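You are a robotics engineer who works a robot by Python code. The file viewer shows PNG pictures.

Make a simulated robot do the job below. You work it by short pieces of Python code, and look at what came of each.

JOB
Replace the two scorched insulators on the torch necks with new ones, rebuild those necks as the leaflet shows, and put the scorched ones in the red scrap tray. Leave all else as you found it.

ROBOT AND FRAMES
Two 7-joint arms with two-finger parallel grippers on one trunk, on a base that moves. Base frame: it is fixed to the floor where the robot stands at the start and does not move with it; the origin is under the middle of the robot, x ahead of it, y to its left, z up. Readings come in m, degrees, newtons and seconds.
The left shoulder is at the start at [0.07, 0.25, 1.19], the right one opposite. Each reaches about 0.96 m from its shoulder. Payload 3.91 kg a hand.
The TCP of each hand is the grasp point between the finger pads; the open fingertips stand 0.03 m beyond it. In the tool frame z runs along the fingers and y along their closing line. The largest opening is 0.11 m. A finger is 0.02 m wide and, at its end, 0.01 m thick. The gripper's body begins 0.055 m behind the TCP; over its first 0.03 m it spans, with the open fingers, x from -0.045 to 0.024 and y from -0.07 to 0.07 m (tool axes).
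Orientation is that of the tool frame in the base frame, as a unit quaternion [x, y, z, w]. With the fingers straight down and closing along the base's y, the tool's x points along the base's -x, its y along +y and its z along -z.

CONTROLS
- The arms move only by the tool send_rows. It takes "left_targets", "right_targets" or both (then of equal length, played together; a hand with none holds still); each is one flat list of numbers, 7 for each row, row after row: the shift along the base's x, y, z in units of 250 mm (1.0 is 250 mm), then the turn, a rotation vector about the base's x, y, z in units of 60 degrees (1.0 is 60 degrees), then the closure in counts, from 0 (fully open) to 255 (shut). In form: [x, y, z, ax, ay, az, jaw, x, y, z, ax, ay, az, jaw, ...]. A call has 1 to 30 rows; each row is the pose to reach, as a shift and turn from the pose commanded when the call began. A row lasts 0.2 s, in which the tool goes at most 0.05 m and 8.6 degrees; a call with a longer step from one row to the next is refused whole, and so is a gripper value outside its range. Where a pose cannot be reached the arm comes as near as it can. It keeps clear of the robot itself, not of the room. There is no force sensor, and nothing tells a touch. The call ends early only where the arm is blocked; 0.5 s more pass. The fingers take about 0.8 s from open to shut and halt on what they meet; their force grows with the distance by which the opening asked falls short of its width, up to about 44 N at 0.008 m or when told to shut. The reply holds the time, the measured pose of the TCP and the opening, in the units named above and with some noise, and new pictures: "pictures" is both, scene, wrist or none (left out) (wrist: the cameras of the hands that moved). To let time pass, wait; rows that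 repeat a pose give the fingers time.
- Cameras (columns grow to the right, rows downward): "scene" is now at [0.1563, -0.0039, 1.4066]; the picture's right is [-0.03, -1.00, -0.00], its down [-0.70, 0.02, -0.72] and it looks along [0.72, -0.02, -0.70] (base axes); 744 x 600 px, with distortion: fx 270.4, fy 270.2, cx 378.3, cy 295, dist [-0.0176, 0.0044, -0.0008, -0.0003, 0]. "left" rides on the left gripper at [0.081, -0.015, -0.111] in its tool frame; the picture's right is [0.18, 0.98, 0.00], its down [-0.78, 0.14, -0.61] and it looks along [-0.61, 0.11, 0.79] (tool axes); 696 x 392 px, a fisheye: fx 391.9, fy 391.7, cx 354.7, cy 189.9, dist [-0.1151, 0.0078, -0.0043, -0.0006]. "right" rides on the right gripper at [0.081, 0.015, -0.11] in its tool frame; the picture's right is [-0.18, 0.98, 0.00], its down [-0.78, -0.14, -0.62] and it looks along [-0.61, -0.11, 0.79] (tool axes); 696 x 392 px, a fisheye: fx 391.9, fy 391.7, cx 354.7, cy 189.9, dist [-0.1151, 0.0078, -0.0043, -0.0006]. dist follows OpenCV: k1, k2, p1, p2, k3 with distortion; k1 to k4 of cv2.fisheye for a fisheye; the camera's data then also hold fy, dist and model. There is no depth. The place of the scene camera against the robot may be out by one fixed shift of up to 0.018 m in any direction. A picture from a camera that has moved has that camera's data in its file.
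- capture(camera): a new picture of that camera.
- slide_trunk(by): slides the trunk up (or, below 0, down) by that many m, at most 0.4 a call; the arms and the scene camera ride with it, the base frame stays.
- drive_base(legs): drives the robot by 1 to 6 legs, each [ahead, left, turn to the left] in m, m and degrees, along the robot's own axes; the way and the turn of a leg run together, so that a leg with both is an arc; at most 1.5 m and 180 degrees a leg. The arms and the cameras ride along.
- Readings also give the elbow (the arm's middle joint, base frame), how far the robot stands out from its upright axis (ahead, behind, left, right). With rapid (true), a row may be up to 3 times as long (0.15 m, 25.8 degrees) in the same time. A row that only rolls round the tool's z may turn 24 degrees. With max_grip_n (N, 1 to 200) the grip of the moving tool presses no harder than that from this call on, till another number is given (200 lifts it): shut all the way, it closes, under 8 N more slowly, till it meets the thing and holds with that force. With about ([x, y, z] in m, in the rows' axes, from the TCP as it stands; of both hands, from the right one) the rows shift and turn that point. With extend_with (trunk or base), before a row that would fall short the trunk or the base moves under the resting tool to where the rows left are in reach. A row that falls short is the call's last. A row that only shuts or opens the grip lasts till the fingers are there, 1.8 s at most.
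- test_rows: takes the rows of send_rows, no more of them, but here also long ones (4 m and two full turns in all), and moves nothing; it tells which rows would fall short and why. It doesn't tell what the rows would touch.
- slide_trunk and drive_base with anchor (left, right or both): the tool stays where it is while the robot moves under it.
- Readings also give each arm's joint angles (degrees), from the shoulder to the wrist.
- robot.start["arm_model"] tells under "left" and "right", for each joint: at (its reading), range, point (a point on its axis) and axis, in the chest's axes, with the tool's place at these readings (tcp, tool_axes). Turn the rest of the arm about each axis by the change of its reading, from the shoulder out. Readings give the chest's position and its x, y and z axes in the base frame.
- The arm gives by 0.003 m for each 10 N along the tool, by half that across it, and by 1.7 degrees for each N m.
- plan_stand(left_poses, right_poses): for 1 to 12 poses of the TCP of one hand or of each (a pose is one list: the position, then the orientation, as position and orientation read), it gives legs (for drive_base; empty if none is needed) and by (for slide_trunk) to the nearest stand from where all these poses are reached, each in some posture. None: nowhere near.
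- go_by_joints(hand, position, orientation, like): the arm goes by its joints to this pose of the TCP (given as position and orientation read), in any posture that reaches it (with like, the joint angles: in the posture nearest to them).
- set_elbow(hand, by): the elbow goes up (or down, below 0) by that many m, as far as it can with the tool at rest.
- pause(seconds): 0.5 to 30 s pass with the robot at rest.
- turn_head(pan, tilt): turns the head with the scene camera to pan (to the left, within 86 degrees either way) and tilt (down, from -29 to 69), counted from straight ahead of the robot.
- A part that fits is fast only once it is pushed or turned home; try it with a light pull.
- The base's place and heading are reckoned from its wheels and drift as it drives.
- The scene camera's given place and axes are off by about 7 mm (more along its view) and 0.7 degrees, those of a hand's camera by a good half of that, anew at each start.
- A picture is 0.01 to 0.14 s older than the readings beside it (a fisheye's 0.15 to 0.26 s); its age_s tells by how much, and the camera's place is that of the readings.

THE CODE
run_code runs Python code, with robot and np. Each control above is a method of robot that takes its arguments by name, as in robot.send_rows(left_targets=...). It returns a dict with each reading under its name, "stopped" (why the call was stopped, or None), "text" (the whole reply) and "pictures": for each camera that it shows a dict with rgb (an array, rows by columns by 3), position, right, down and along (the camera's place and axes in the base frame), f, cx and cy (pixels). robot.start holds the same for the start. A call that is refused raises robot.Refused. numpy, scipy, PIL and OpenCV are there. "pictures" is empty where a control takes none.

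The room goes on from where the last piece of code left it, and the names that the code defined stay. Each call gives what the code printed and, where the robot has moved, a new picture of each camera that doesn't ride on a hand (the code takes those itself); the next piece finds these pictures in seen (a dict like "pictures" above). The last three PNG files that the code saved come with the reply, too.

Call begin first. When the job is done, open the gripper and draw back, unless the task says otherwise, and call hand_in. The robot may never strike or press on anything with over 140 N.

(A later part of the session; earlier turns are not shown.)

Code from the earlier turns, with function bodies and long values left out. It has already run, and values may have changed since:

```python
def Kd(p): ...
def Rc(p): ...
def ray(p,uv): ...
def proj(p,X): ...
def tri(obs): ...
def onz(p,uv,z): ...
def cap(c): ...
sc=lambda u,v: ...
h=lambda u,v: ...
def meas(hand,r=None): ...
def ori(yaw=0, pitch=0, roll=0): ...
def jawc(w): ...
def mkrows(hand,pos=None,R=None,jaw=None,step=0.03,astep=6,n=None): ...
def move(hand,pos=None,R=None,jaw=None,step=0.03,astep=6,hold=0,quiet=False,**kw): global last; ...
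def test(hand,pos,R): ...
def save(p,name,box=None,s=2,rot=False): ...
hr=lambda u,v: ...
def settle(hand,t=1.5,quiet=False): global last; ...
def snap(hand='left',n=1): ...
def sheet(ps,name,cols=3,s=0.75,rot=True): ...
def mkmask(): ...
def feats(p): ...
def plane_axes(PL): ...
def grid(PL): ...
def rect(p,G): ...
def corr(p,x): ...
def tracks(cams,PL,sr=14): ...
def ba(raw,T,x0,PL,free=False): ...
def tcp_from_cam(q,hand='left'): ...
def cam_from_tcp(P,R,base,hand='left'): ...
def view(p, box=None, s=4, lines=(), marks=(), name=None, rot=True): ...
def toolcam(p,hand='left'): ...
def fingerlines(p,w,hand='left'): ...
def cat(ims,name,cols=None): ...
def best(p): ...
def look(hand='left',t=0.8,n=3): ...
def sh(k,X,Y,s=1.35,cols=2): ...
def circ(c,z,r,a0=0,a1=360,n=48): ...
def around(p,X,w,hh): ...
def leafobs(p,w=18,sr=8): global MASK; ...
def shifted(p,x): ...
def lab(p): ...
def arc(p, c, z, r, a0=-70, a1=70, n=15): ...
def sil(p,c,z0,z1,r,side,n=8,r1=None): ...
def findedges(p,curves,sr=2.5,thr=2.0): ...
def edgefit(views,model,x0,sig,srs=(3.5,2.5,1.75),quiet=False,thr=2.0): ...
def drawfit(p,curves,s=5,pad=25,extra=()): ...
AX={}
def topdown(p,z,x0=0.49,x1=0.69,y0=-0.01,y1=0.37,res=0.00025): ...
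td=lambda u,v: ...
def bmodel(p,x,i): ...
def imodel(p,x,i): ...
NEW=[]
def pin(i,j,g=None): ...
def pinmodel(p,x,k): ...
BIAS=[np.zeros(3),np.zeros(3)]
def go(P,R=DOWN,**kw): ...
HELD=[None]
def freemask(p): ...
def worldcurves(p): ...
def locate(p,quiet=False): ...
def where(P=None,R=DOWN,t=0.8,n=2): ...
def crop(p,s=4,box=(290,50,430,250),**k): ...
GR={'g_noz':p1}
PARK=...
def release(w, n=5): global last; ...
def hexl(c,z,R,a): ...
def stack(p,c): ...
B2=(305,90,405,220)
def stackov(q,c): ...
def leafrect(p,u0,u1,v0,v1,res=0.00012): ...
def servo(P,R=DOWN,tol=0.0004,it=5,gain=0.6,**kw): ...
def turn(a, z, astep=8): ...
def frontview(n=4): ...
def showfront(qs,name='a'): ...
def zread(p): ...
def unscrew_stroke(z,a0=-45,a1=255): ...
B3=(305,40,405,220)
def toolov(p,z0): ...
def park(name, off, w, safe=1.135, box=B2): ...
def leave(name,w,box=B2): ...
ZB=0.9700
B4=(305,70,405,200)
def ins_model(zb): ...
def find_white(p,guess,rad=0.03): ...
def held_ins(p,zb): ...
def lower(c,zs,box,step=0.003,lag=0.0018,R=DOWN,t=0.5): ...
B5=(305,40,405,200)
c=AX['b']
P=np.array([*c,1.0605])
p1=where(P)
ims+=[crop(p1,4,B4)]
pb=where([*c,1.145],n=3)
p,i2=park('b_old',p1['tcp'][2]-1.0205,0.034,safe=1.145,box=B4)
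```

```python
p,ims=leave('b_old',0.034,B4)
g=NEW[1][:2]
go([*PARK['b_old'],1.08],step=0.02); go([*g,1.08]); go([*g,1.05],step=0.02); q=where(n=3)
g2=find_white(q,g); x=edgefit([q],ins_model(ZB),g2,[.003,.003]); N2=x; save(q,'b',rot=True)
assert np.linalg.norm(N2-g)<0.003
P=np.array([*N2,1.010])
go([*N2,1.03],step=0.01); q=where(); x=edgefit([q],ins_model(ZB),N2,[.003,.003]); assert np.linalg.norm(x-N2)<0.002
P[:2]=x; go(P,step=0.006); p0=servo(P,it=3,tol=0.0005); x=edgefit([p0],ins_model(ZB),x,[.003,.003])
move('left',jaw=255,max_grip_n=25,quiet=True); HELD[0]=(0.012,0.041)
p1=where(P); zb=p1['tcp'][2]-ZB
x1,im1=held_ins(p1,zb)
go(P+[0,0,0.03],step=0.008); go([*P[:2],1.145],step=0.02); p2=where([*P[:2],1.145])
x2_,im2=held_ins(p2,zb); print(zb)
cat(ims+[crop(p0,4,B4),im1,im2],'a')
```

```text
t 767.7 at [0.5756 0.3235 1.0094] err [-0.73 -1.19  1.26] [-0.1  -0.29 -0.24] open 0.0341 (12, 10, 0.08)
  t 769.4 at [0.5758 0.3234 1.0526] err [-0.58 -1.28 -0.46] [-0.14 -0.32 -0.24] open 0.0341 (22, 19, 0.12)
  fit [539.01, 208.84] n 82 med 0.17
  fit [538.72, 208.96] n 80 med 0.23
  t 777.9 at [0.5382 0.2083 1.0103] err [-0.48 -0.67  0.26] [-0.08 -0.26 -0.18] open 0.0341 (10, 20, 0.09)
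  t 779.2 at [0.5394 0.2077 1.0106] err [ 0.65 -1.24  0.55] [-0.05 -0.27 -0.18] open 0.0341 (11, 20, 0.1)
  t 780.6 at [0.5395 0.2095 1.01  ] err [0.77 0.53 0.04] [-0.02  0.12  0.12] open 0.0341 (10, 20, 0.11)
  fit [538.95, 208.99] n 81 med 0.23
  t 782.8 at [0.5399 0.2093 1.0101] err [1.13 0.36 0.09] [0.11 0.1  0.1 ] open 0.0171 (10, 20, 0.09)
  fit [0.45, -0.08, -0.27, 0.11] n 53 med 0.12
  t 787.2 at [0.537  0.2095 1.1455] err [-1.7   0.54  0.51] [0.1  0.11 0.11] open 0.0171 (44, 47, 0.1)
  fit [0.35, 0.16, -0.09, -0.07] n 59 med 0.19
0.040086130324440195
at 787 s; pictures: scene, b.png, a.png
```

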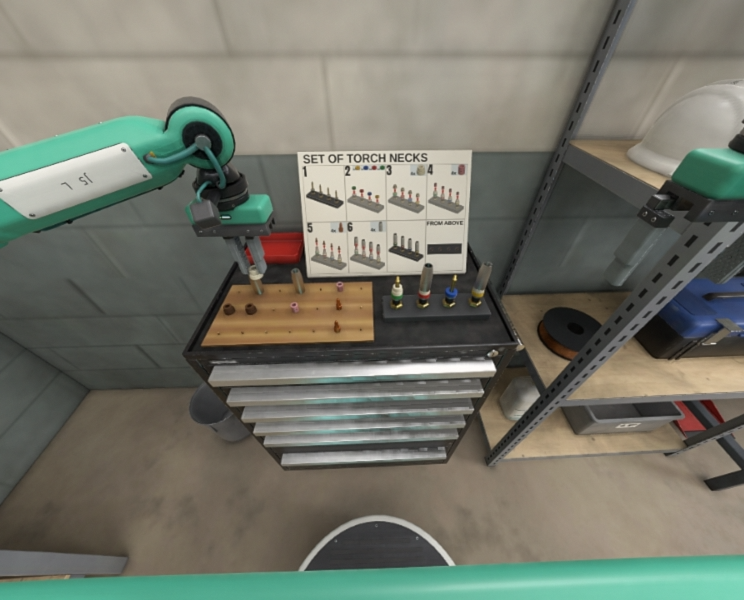

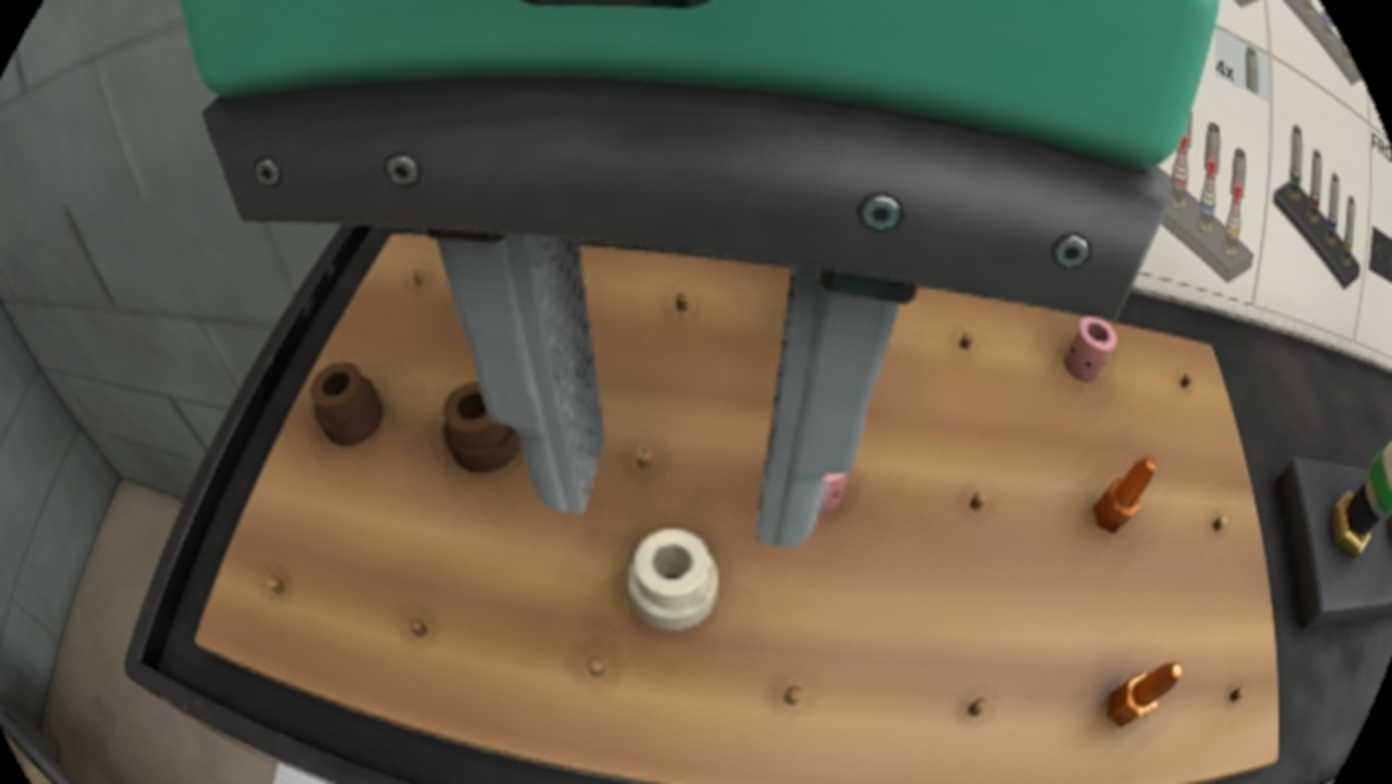

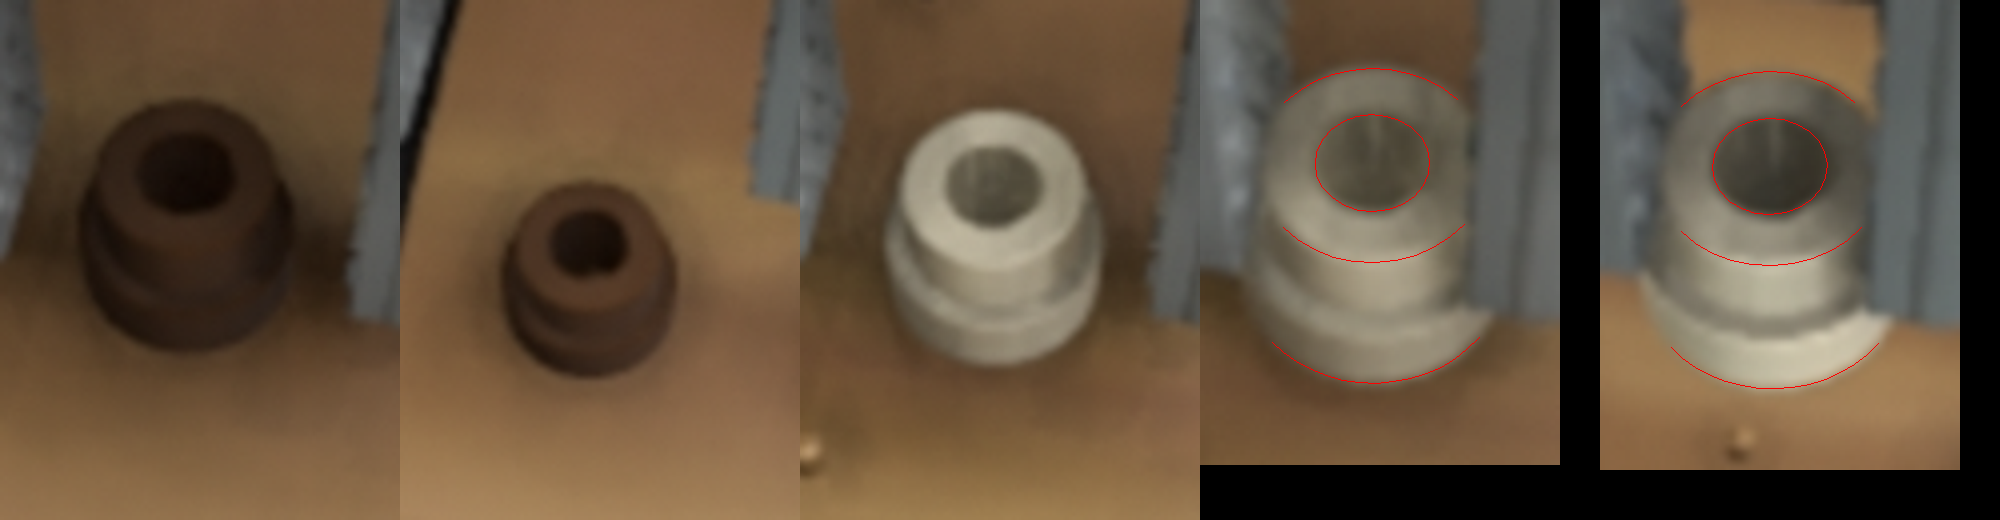

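```python
c=AX['b']+[0.0004,0]
go([*c,1.145]); p=where([*c,1.145]); BIAS[0]-=0.7*(p['tcp']-[*c,1.145]); go([*c,1.11],step=0.008); p0=servo([*c,1.11])
p,ims=lower(c,[1.102,1.096,1.090,1.080,1.068,1.0625,1.0605,1.059,1.058],B5,lag=0.0022)
cat([crop(p0,3,B5)]+ims,'a',5)
```

```text
t 791.1 at [ 0.5777 -0.1736  1.1432] err [-0.95  0.22 -1.77] [0.1  0.22 0.11] open 0.0171 (40, 79, 0.2)
  t 794.2 at [ 0.5797 -0.173   1.11  ] err [ 1.04  0.85 -0.03] [0.11 0.21 0.11] open 0.0171 (26, 78, 0.23)
  t 795.4 at [ 0.5791 -0.1731  1.1096] err [ 0.43  0.65 -0.35] [0.14 0.19 0.14] open 0.0171 (26, 80, 0.28)
  t 796.7 at [ 0.5784 -0.1732  1.1107] err [-0.27  0.59  0.65] [0.13 0.21 0.13] open 0.0171 (26, 80, 0.23)
  t 797.9 at [ 0.579  -0.1737  1.1104] err [0.34 0.09 0.42] [0.14 0.21 0.13] open 0.0171 (26, 76, 0.28)
  t 799.3 at [ 0.5783 -0.173   1.1024] err [-0.44  0.78  0.45] [0.14 0.16 0.12] open 0.0171 (22, 77, 0.27)
  t 801.0 at [ 0.5786 -0.1737  1.0966] err [-0.12  0.14  0.59] [0.16 0.18 0.12] open 0.0171 (22, 78, 0.21)
  t 802.3 at [ 0.579  -0.1741  1.0905] err [ 0.3  -0.29  0.5 ] [0.12 0.16 0.09] open 0.0171 (23, 75, 0.19)
  t 803.9 at [ 0.5792 -0.173   1.0809] err [0.54 0.75 0.91] [0.09 0.19 0.1 ] open 0.0171 (20, 75, 0.21)
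  t 805.7 at [ 0.5788 -0.1739  1.0697] err [ 0.09 -0.13  1.66] [0.18 0.15 0.1 ] open 0.0171 (19, 72, 0.21)
  t 806.9 at [ 0.5794 -0.1742  1.063 ] err [ 0.68 -0.42  0.54] [0.17 0.15 0.1 ] open 0.0171 (18, 69, 0.23)
  t 807.8 at [ 0.5789 -0.174   1.0621] err [ 0.22 -0.19  1.62] [0.17 0.15 0.12] open 0.0171 (18, 67, 0.19)
  t 808.8 at [ 0.5789 -0.174   1.0602] err [ 0.23 -0.21  1.16] [0.26 0.08 0.16] open 0.0171 (19, 66, 0.16)
  t 809.7 at [ 0.5789 -0.1741  1.0599] err [ 0.23 -0.31  1.87] [0.24 0.08 0.17] open 0.0171 (17, 65, 0.16)
at 810 s; pictures: scene, a.png
```

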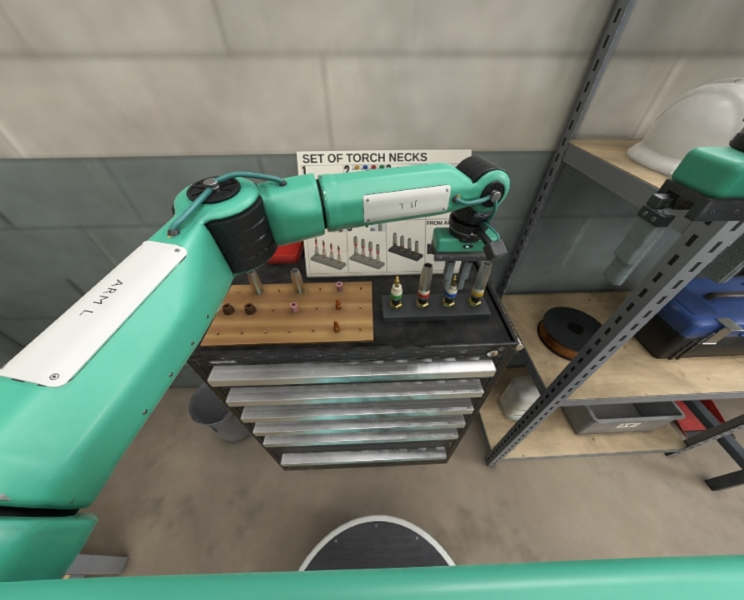

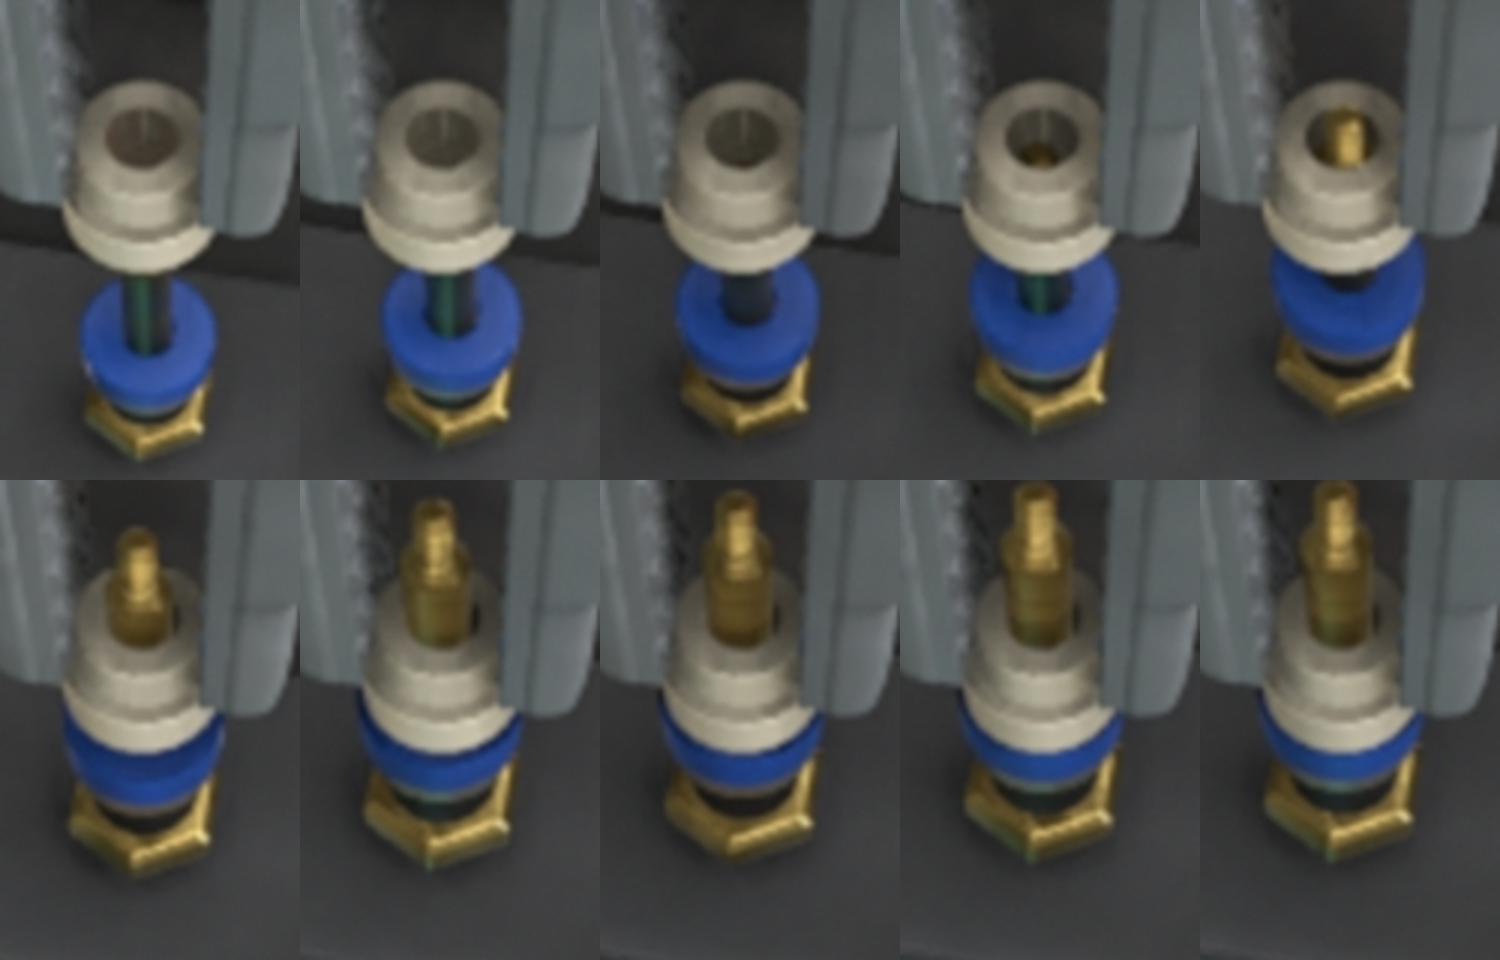

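```python
p,ims=lower(c,[1.057],B5,lag=0.0022)
go([*c,1.0592],step=0.002); release(0.032,4); p=where([*c,1.0592]); x=edgefit([p],ins_model(1.0203),AX['b'],[.002,.002]); ims.append(drawfit(p,ins_model(1.0203)(p,x,0),4,20))
go([*c,1.14],step=0.012)
def dif_model(zb):
    def m(p,x,i):
        c=x[:2]; return [arc(p,c,zb+0.0178,0.0047,-180,180,25),arc(p,c,zb+0.0178,0.0078,-180,180,31),arc(p,c,zb,0.0078,-70,70)]
    return m
def hover_find(name,model,zh=1.05,safe=1.14,w=0.032):
    g=PARK[name]; go([*g,safe],jaw=jawc(w)); go([*g,zh],step=0.02); q=where([*g,zh],n=3)
    x=edgefit([q],model,g,[.003,.003],srs=(6,4,2.5,1.75)); return x,q,drawfit(q,model(q,x,0),5,20)
x,q,im=hover_find('g_dif',dif_model(ZB)); cat(ims+[im],'a'); save(q,'b',rot=True)
```

```text
t 810.4 at [ 0.5789 -0.174   1.0599] err [ 0.19 -0.25  2.92] [0.19 0.06 0.16] open 0.0171 (19, 64, 0.17)
  resistance
  t 813.0 at [ 0.578  -0.1744  1.0602] err [-0.74 -0.61  0.96] [0.19 0.24 0.13] open 0.0315 (17, 71, 0.19)
  fit [578.05, -174.0] n 61 med 0.28
  t 819.4 at [0.6438 0.0746 1.051 ] err [-0.69 -1.52  1.01] [0.13 0.13 0.13] open 0.0315 (25, 23, 0.11)
  fit [644.14, 77.33] n 68 med 0.13
at 819 s; pictures: scene, a.png, b.png
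```

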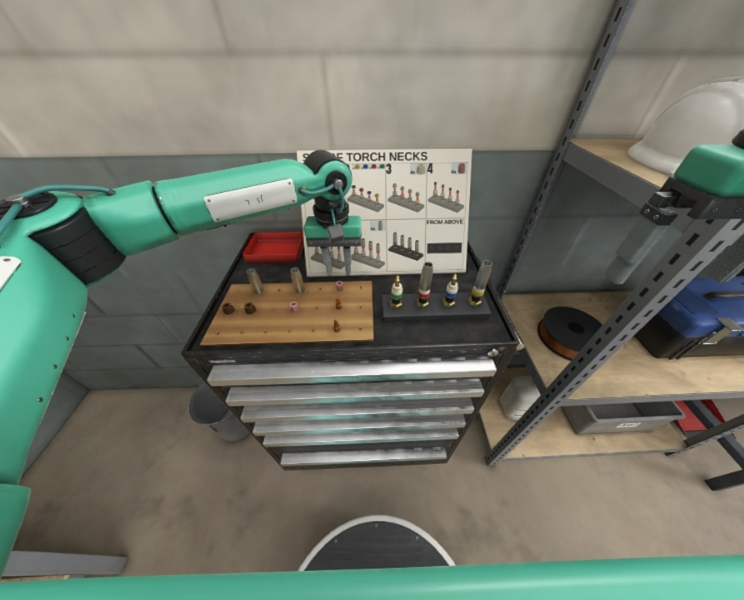

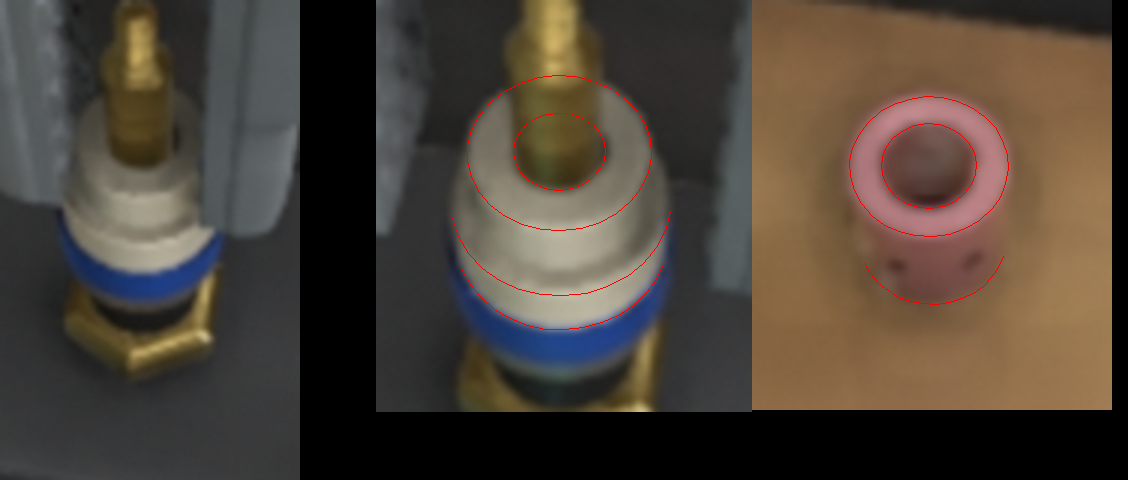

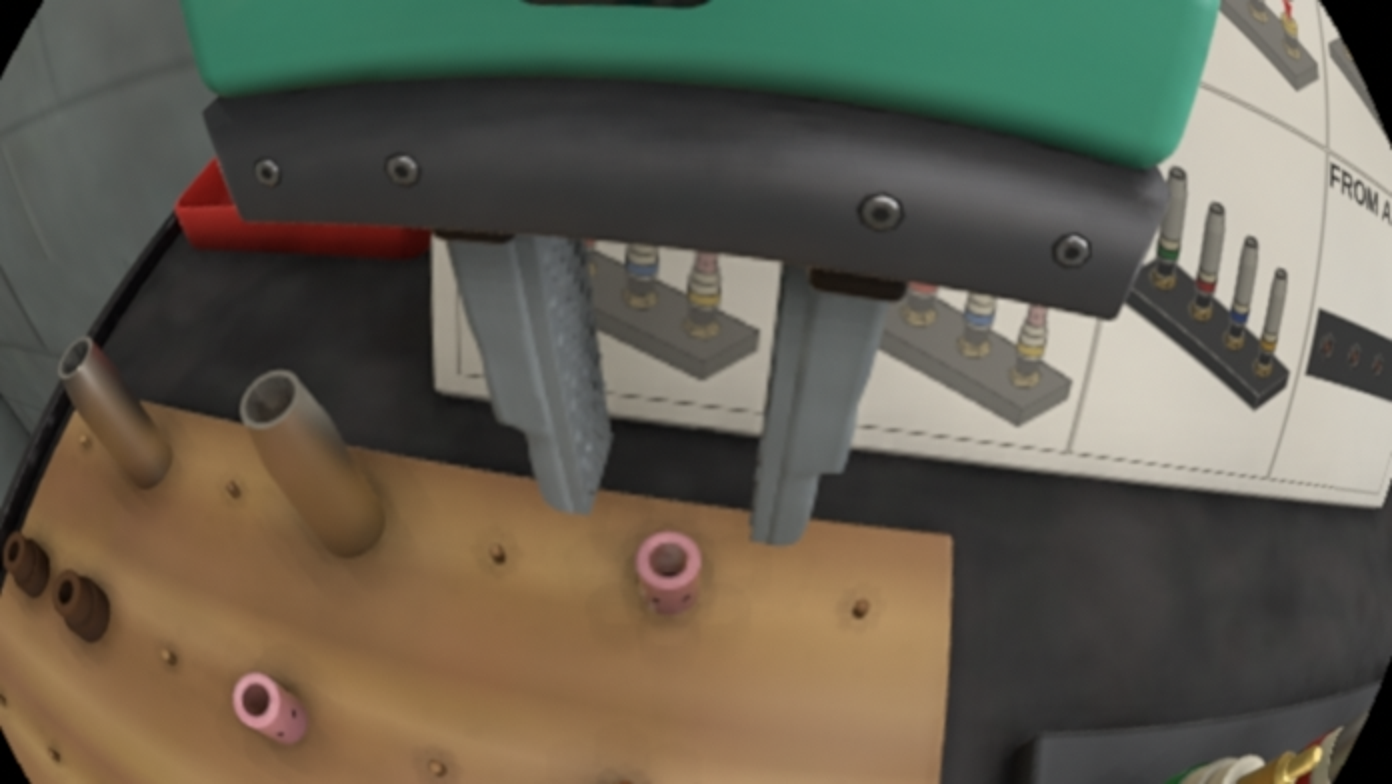

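```python
def held_dif(p,zb):
    def m(p,x,i):
        c=x[:2]; return [arc(p,c,zb-0.0178,0.0047,-180,180,25),arc(p,c,zb-0.0178,0.0078,-50,50,11),arc(p,c,zb-0.0178,0.0078,130,230,11),arc(p,c+x[2:4],zb,0.0078,-50,50)]
    q=toolcam(p); x=edgefit([q],m,[0,0,0,0],[.002,.002,.0005,.0005]); return x,drawfit(q,m(q,x,0),5,15)
def pick(x,model,off,force,heldfit,held,box,safe=1.14):
    P=np.array([*x,ZB+off])
    go([*x,P[2]+0.022],step=0.01); q=where([*x,P[2]+0.022]); x2=edgefit([q],model,x,[.003,.003]); assert np.linalg.norm(x2-x)<0.002
    BIAS[0]-=0.6*(q['tcp']-[*x,P[2]+0.022])
    P[:2]=x2; go(P,step=0.006); p0=servo(P,it=4,tol=0.0005)
    move('left',jaw=255,max_grip_n=force,quiet=True); HELD[0]=held
    p1=where(P); zb=p1['tcp'][2]-ZB
    x1,im1=heldfit(p1,zb)
    go(P+[0,0,0.012],step=0.004); go([*P[:2],safe],step=0.02); p2=where([*P[:2],safe],n=3)
    x2,im2=heldfit(p2,zb); print('zb',zb)
    return x2,zb,[crop(p0,4,box),im1,im2]
xo,zb,ims=pick(x,dif_model(ZB),0.0335,20,held_dif,(0.009,0.034),B2); cat(ims,'a')
```

```text
t 821.2 at [0.6433 0.0759 1.027 ] err [-0.83 -1.42  1.48] [0.1  0.2  0.12] open 0.0315 (15, 22, 0.1)
  fit [644.21, 77.19] n 68 med 0.1
  t 823.6 at [0.6436 0.0757 1.0038] err [-0.57 -1.52  0.33] [0.12 0.17 0.15] open 0.0315 (8, 18, 0.07)
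  t 824.8 at [0.6438 0.0767 1.0039] err [-0.38 -0.46  0.44] [0.12 0.17 0.14] open 0.0315 (8, 18, 0.09)
  t 827.0 at [0.6434 0.0768 1.004 ] err [-0.8  -0.38  0.5 ] [ 0.04 -0.01  0.15] open 0.0144 (9, 17, 0.09)
  fit [0.12, -0.3, -0.19, 0.06] n 33 med 0.09
  t 830.9 at [0.6438 0.0775 1.1408] err [-0.37  0.27  0.8 ] [0.01 0.07 0.08] open 0.0144 (56, 30, 0.07)
  fit [-0.04, -0.08, -0.0, -0.01] n 49 med 0.15
zb 0.03400400191579389
at 831 s; pictures: scene, a.png
```

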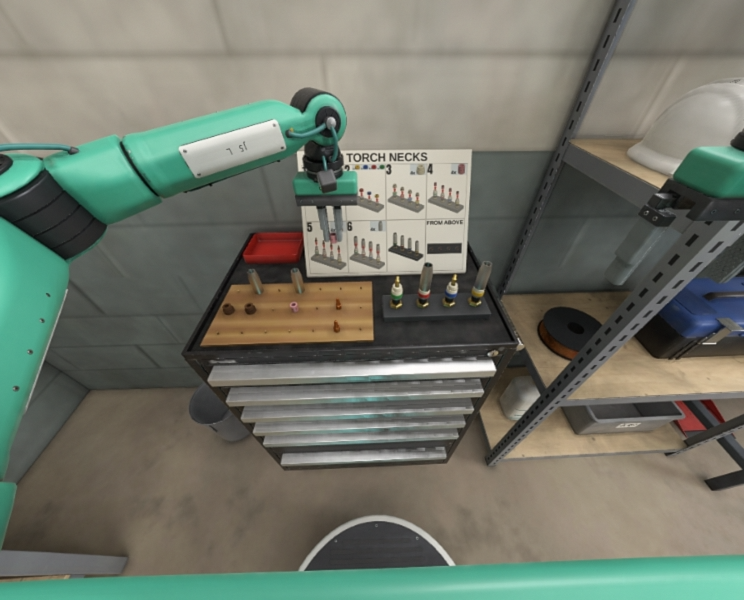

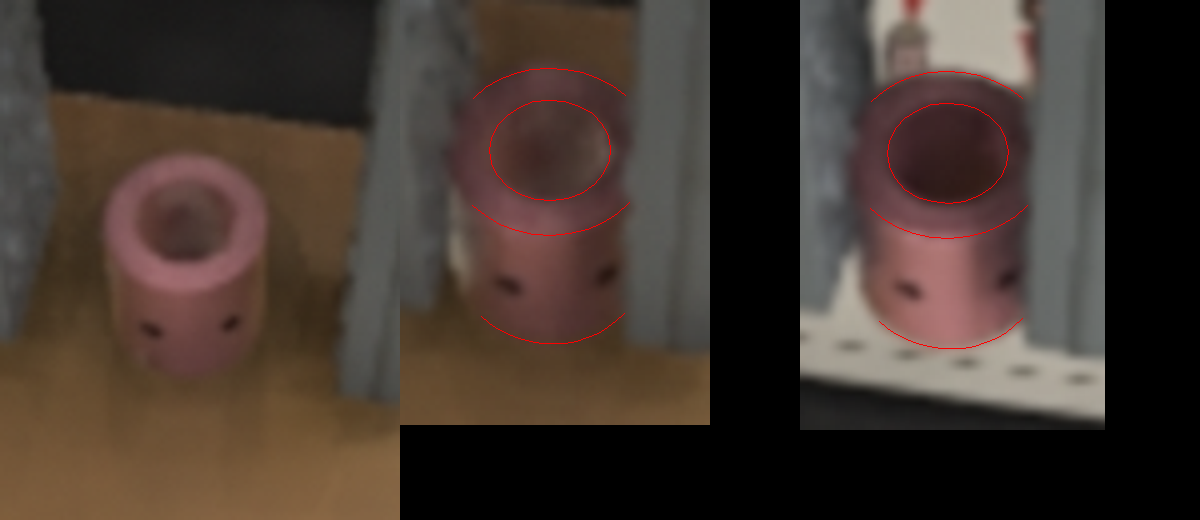

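```python
def approach(c,z,safe=1.14):
    go([*c,safe]); p=where([*c,safe]); BIAS[0]-=0.7*(p['tcp']-[*c,safe]); go([*c,z],step=0.008); return servo([*c,z])
c=AX['g']+[xo[0],-xo[1]]
p0=approach(c,1.104)
zs=1.038+zb
p,ims=lower(c,[1.096,1.090,1.084,zs+0.004,zs,zs-0.0012,zs-0.0022],B3,lag=0.002)
cat([crop(p0,3,B3)]+ims,'a',4)
```

```text
t 833.1 at [ 0.5771 -0.0521  1.1379] err [ 0.55  2.27 -2.09] [-0.2   0.09  0.05] open 0.0144 (18, 74, 0.23)
  t 835.5 at [ 0.5768 -0.0544  1.1054] err [ 0.23 -0.06  1.4 ] [-0.22  0.05  0.06] open 0.0144 (4, 70, 0.2)
  t 836.6 at [ 0.5768 -0.0544  1.1054] err [ 0.23 -0.06  1.43] [-0.21  0.05  0.07] open 0.0144 (4, 73, 0.19)
  t 837.9 at [ 0.5771 -0.0555  1.1034] err [ 0.53 -1.12 -0.56] [-0.21  0.08  0.06] open 0.0143 (4, 73, 0.18)
  t 839.1 at [ 0.5763 -0.0544  1.1036] err [-0.22 -0.05 -0.44] [-0.24  0.09  0.05] open 0.0143 (4, 70, 0.17)
  t 840.5 at [ 0.5758 -0.0547  1.0964] err [-0.75 -0.29  0.39] [-0.26  0.07  0.04] open 0.0143 (3, 72, 0.18)
  t 841.8 at [ 0.5765 -0.0539  1.0903] err [-0.1   0.45  0.28] [-0.26  0.09  0.02] open 0.0143 (2, 71, 0.15)
  t 843.4 at [ 0.5765 -0.0545  1.0833] err [-0.08 -0.16 -0.66] [-0.21  0.04  0.04] open 0.0143 (3, 68, 0.18)
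  t 844.9 at [ 0.5764 -0.0547  1.0755] err [-0.21 -0.28 -0.55] [-0.19  0.05  0.08] open 0.0143 (3, 68, 0.24)
  t 846.1 at [ 0.5767 -0.0546  1.0724] err [ 0.14 -0.26  0.39] [-0.18  0.01  0.07] open 0.0143 (2, 71, 0.19)
  t 847.0 at [ 0.5767 -0.0546  1.0724] err [ 0.13 -0.25  1.56] [-0.2   0.01  0.06] open 0.0143 (2, 71, 0.2)
  t 847.9 at [ 0.5767 -0.0547  1.0724] err [ 0.12 -0.32  2.58] [-0.2   0.    0.07] open 0.0143 (2, 71, 0.2)
  resistance
at 848 s; pictures: scene, a.png
```

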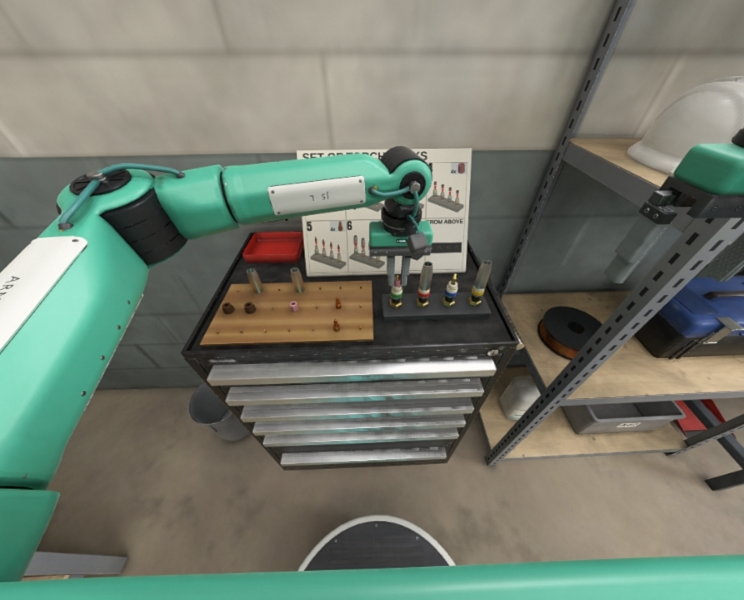

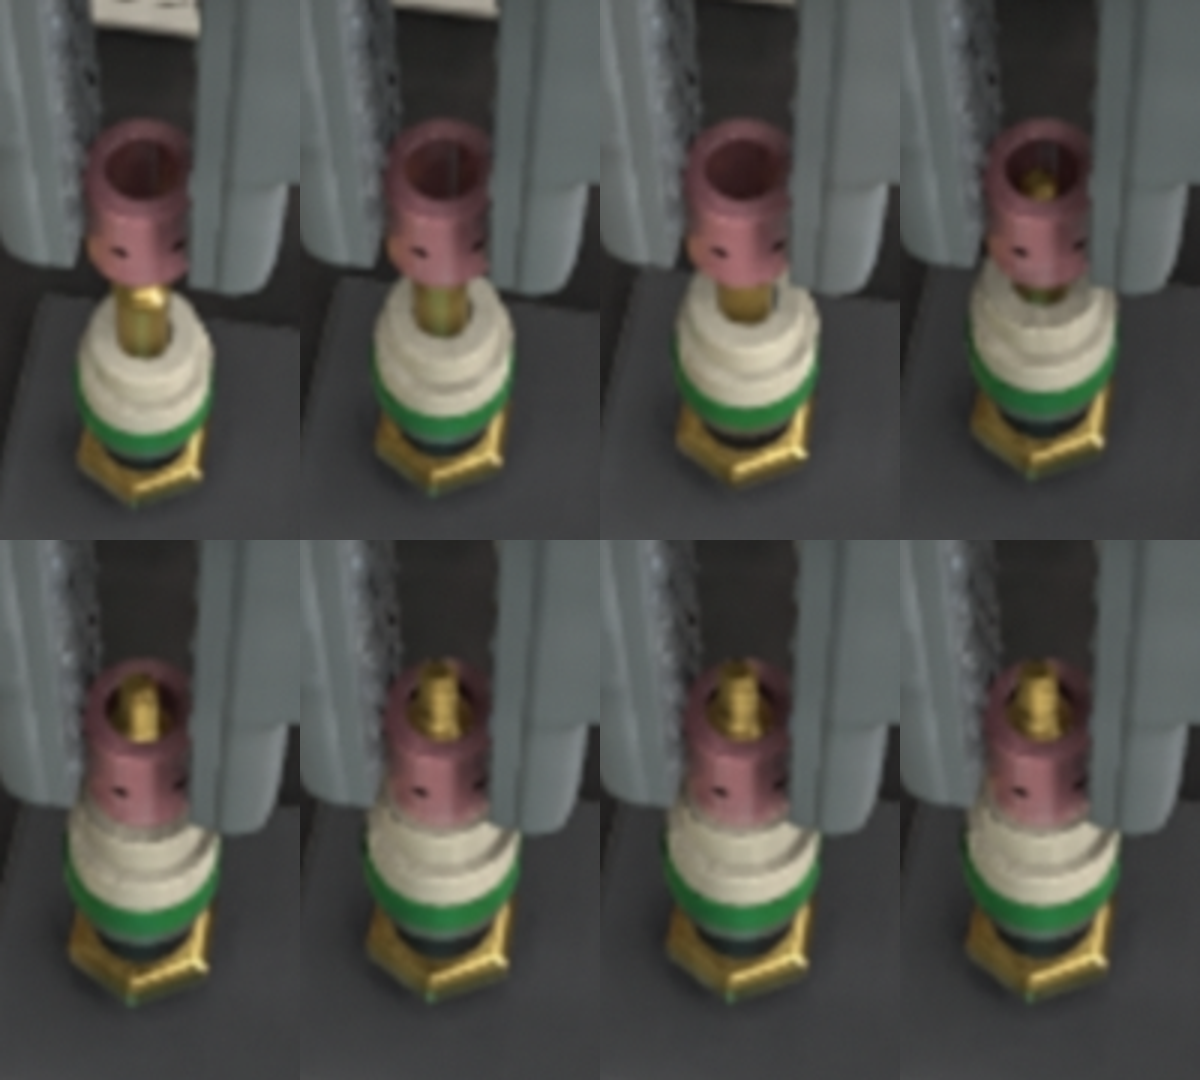

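```python
go([*c,zs-0.0005],step=0.002); release(0.03,4); p=where([*c,zs]); x=edgefit([p],dif_model(1.038),AX['g'],[.002,.002]); i0=drawfit(p,dif_model(1.038)(p,x,0),4,20)
go([*c,1.14],step=0.012)
x,q,im=hover_find('b_dif',dif_model(ZB)); save(q,'b',rot=True)
assert np.linalg.norm(x-PARK['b_dif'])<0.0035
xo,zb,ims=pick(x,dif_model(ZB),0.0335,20,held_dif,(0.009,0.034),B2); cat([i0,im]+ims,'a')
```

```text
t 850.4 at [ 0.576  -0.0549  1.0714] err [-0.55 -0.57 -0.62] [0.02 0.05 0.07] open 0.0304 (4, 72, 0.21)
  fit [576.83, -54.74] n 54 med 0.37
  t 856.6 at [0.5768 0.1742 1.0508] err [-1.61 -0.8   0.78] [ 0.27 -0.07 -0.02] open 0.0324 (12, 31, 0.07)
  fit [576.67, 174.52] n 68 med 0.15
  t 858.4 at [0.5755 0.1731 1.0266] err [-1.2  -1.41  1.14] [ 0.25 -0.05 -0.03] open 0.0324 (8, 30, 0.09)
  fit [576.7, 174.5] n 64 med 0.15
  t 861.0 at [0.5767 0.1741 1.0032] err [-0.04 -0.41 -0.28] [ 0.24 -0.08 -0.02] open 0.0324 (9, 20, 0.11)
  t 863.2 at [0.5767 0.1739 1.003 ] err [-0.04 -0.56 -0.51] [ 0.1  -0.09 -0.09] open 0.0148 (9, 20, 0.11)
  fit [0.54, -0.15, -0.19, -0.02] n 43 med 0.11
  t 866.8 at [0.577  0.1725 1.1383] err [ 0.31 -2.   -1.7 ] [ 0.06 -0.07 -0.11] open 0.0148 (56, 44, 0.12)
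  fit [0.46, -0.16, 0.19, 0.07] n 53 med 0.12
zb 0.03298819541214404
at 867 s; pictures: scene, b.png, a.png
```

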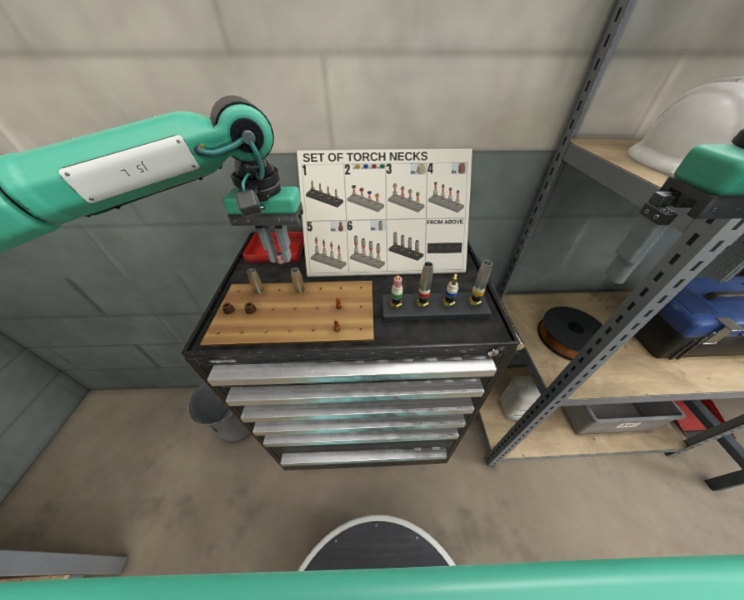

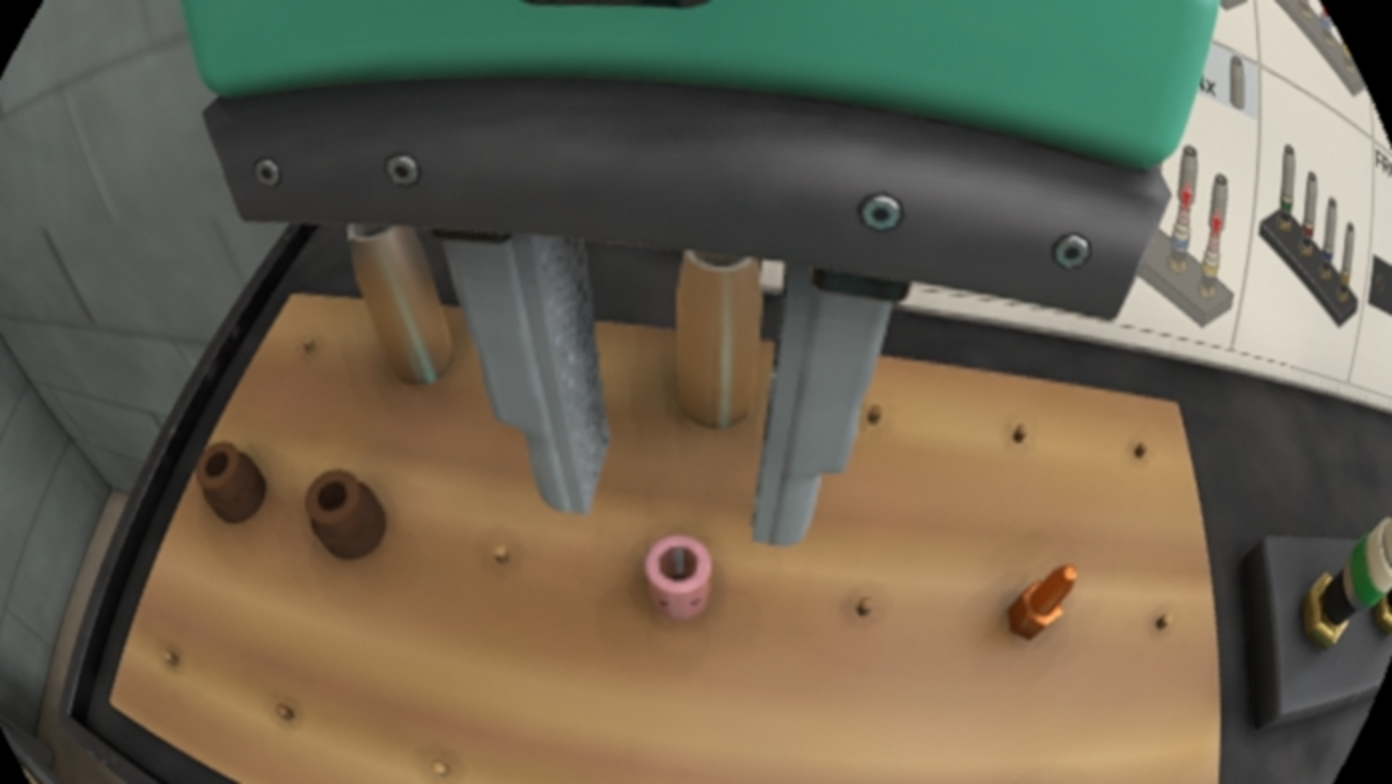

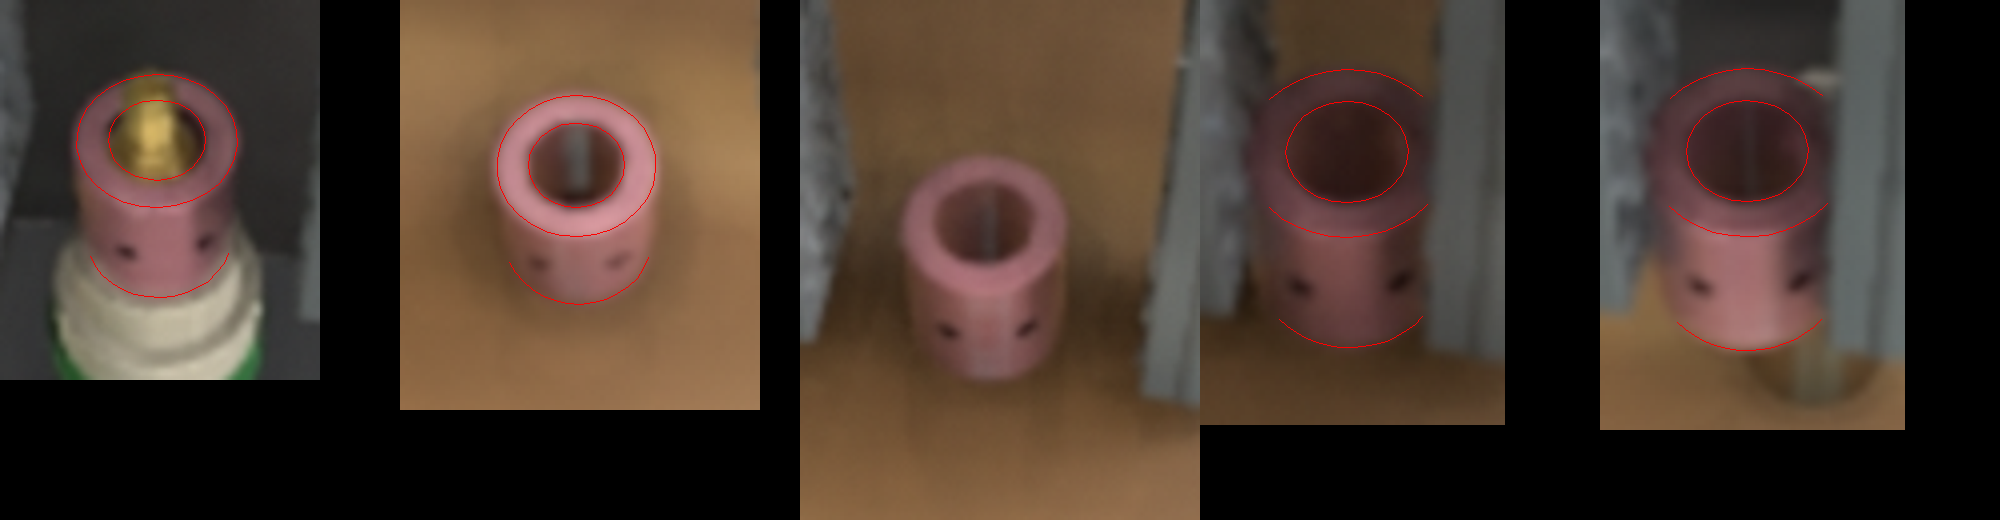

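```python
c=AX['b']+[0.0003,0.0001]
p0=approach(c,1.104)
zs=1.038+zb
p,ims=lower(c,[1.096,1.090,1.084,zs+0.004,zs,zs-0.0012,zs-0.0022],B3,lag=0.0022)
cat([crop(p0,3,B3)]+ims,'a',4)
```

```text
t 870.6 at [ 0.579  -0.1747  1.1386] err [ 0.39 -0.97 -1.37] [ 0.07 -0.01 -0.07] open 0.0147 (41, 73, 0.2)
  t 873.7 at [ 0.5781 -0.1721  1.1031] err [-0.47  1.58 -0.91] [ 0.13 -0.03 -0.05] open 0.0147 (23, 76, 0.24)
  t 874.9 at [ 0.5789 -0.1725  1.1036] err [ 0.26  1.2  -0.41] [ 0.09 -0.02 -0.06] open 0.0147 (26, 76, 0.2)
  t 876.1 at [ 0.5782 -0.1737  1.1034] err [-0.44  0.   -0.55] [ 0.1  -0.01 -0.05] open 0.0147 (24, 75, 0.24)
  t 877.3 at [ 0.5784 -0.1739  1.1044] err [-0.24 -0.18  0.36] [ 0.1  -0.02 -0.06] open 0.0147 (26, 76, 0.24)
  t 878.7 at [ 0.5793 -0.1734  1.0968] err [0.68 0.32 0.84] [ 0.1  -0.05 -0.1 ] open 0.0147 (21, 73, 0.21)
  t 880.0 at [ 0.5794 -0.1741  1.0906] err [ 0.8  -0.35  0.62] [ 0.08 -0.06 -0.09] open 0.0147 (23, 72, 0.27)
  t 881.3 at [ 0.5783 -0.1734  1.0838] err [-0.27  0.27 -0.23] [ 0.09 -0.15 -0.08] open 0.0147 (19, 72, 0.23)
  t 883.0 at [ 0.5784 -0.1737  1.0753] err [-0.24  0.03  0.26] [ 0.13 -0.15 -0.08] open 0.0147 (20, 74, 0.24)
  t 884.4 at [ 0.5783 -0.1737  1.0721] err [-0.26  0.03  1.13] [ 0.09 -0.15 -0.08] open 0.0147 (21, 76, 0.25)
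  t 885.3 at [ 0.5783 -0.1736  1.0712] err [-0.34  0.06  1.45] [ 0.08 -0.17 -0.09] open 0.0147 (20, 78, 0.23)
  t 886.1 at [ 0.5783 -0.1736  1.0711] err [-0.35  0.09  2.31] [ 0.04 -0.16 -0.09] open 0.0147 (20, 78, 0.23)
  resistance
at 886 s; pictures: scene, a.png
```

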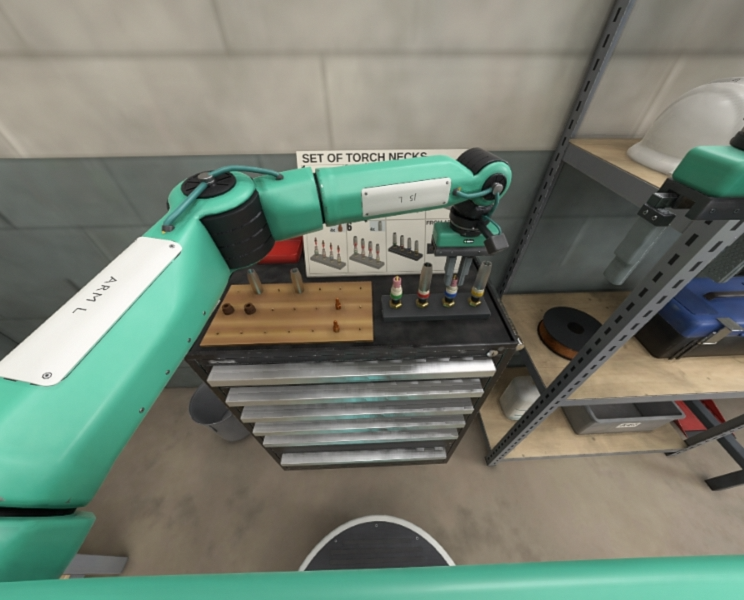

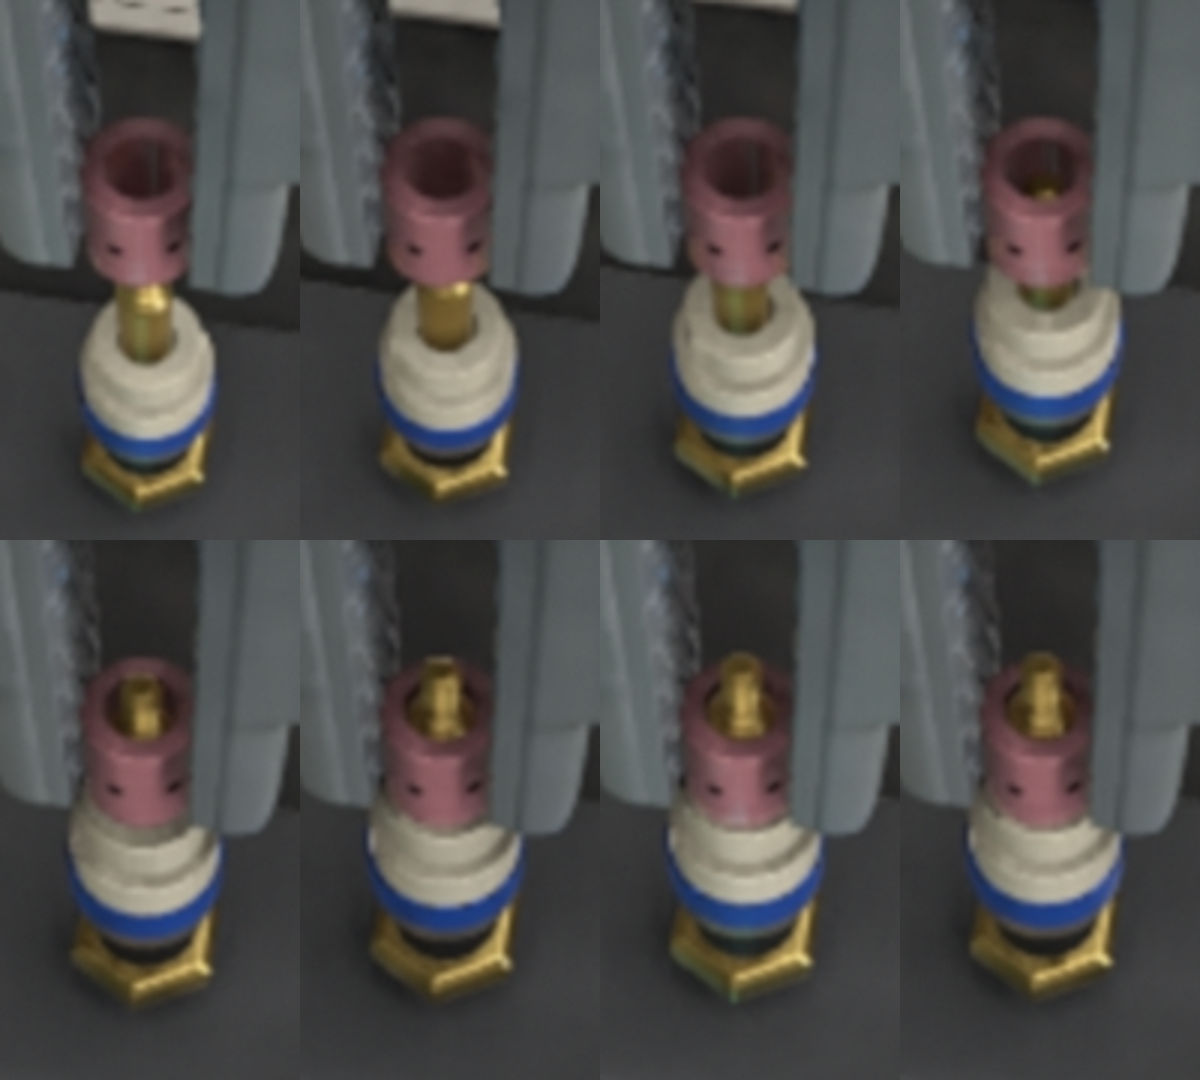

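```python
go([*c,zs-0.0005],step=0.002); release(0.03,4); p=where([*c,zs]); x=edgefit([p],dif_model(1.038),AX['b'],[.002,.002]); i0=drawfit(p,dif_model(1.038)(p,x,0),4,20)
go([*c,1.14],step=0.012)
def tip_model(zb,sg=1,tool=False):
    def m(p,x,i):
        c=x[:2]; d=p['position'][:2]-c; a0=np.degrees(np.arctan2(d[1],d[0]))
        C=[sil(p,c,zb+sg*0.016,zb+sg*0.024,0.0039,s,6) for s in (1,-1)]
        C+=[arc(p,c,zb+sg*0.030,0.002,110,250,7)]
        if len(x)>2:
            V=hexl(c,zb,0.0067,x[2]*1e4)
            for k in range(6):
                mid=(V[k]+V[k+1])[:2]/2-c
                if mid@d/np.linalg.norm(mid)/np.linalg.norm(d)>0.35: C.append(np.linspace(V[k]*.85+V[k+1]*.15,V[k]*.15+V[k+1]*.85,5))
                else: C.append(np.linspace(V[k]*.85+V[k+1]*.15,V[k]*.15+V[k+1]*.85,5)+[0,0,0]) if False else None
        return C
    return m
def tipdraw(p,c,zb,a=0,sg=1,s=7):
    C=[hexl(c,zb,0.0067,a),hexl(c,zb+sg*0.011,0.0067,a),circ(c,zb+sg*0.030,0.002)]+[sil(p,c,zb+sg*0.012,zb+sg*0.024,0.0039,k,6) for k in (1,-1)]
    return drawfit(p,C,s,15)
x,q,im=hover_find('g_tip',tip_model(ZB),zh=1.045,w=0.028)
go([*x,1.025],step=0.01); q2=where([*x,1.025],n=3); x2=edgefit([q2],tip_model(ZB),x,[.003,.003])
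cat([i0,tipdraw(q,x,ZB),tipdraw(q2,x2,ZB)],'a')
```

```text
t 888.3 at [ 0.5775 -0.1742  1.0708] err [-1.06 -0.48 -0.21] [ 0.27  0.04 -0.1 ] open 0.0298 (21, 78, 0.26)
  fit [578.25, -173.67] n 53 med 0.31
  t 895.1 at [0.5817 0.075  1.0465] err [ 1.84 -0.18  1.54] [ 0.11  0.07 -0.16] open 0.0282 (9, 51, 0.21)
  fit [576.97, 73.2] n 11 med 0.11
  t 897.1 at [0.5774 0.0719 1.0261] err [ 0.41 -1.27  1.11] [ 0.15 -0.02 -0.13] open 0.0282 (9, 47, 0.24)
  fit [577.42, 72.81] n 18 med 0.21
at 897 s; pictures: scene, a.png
```

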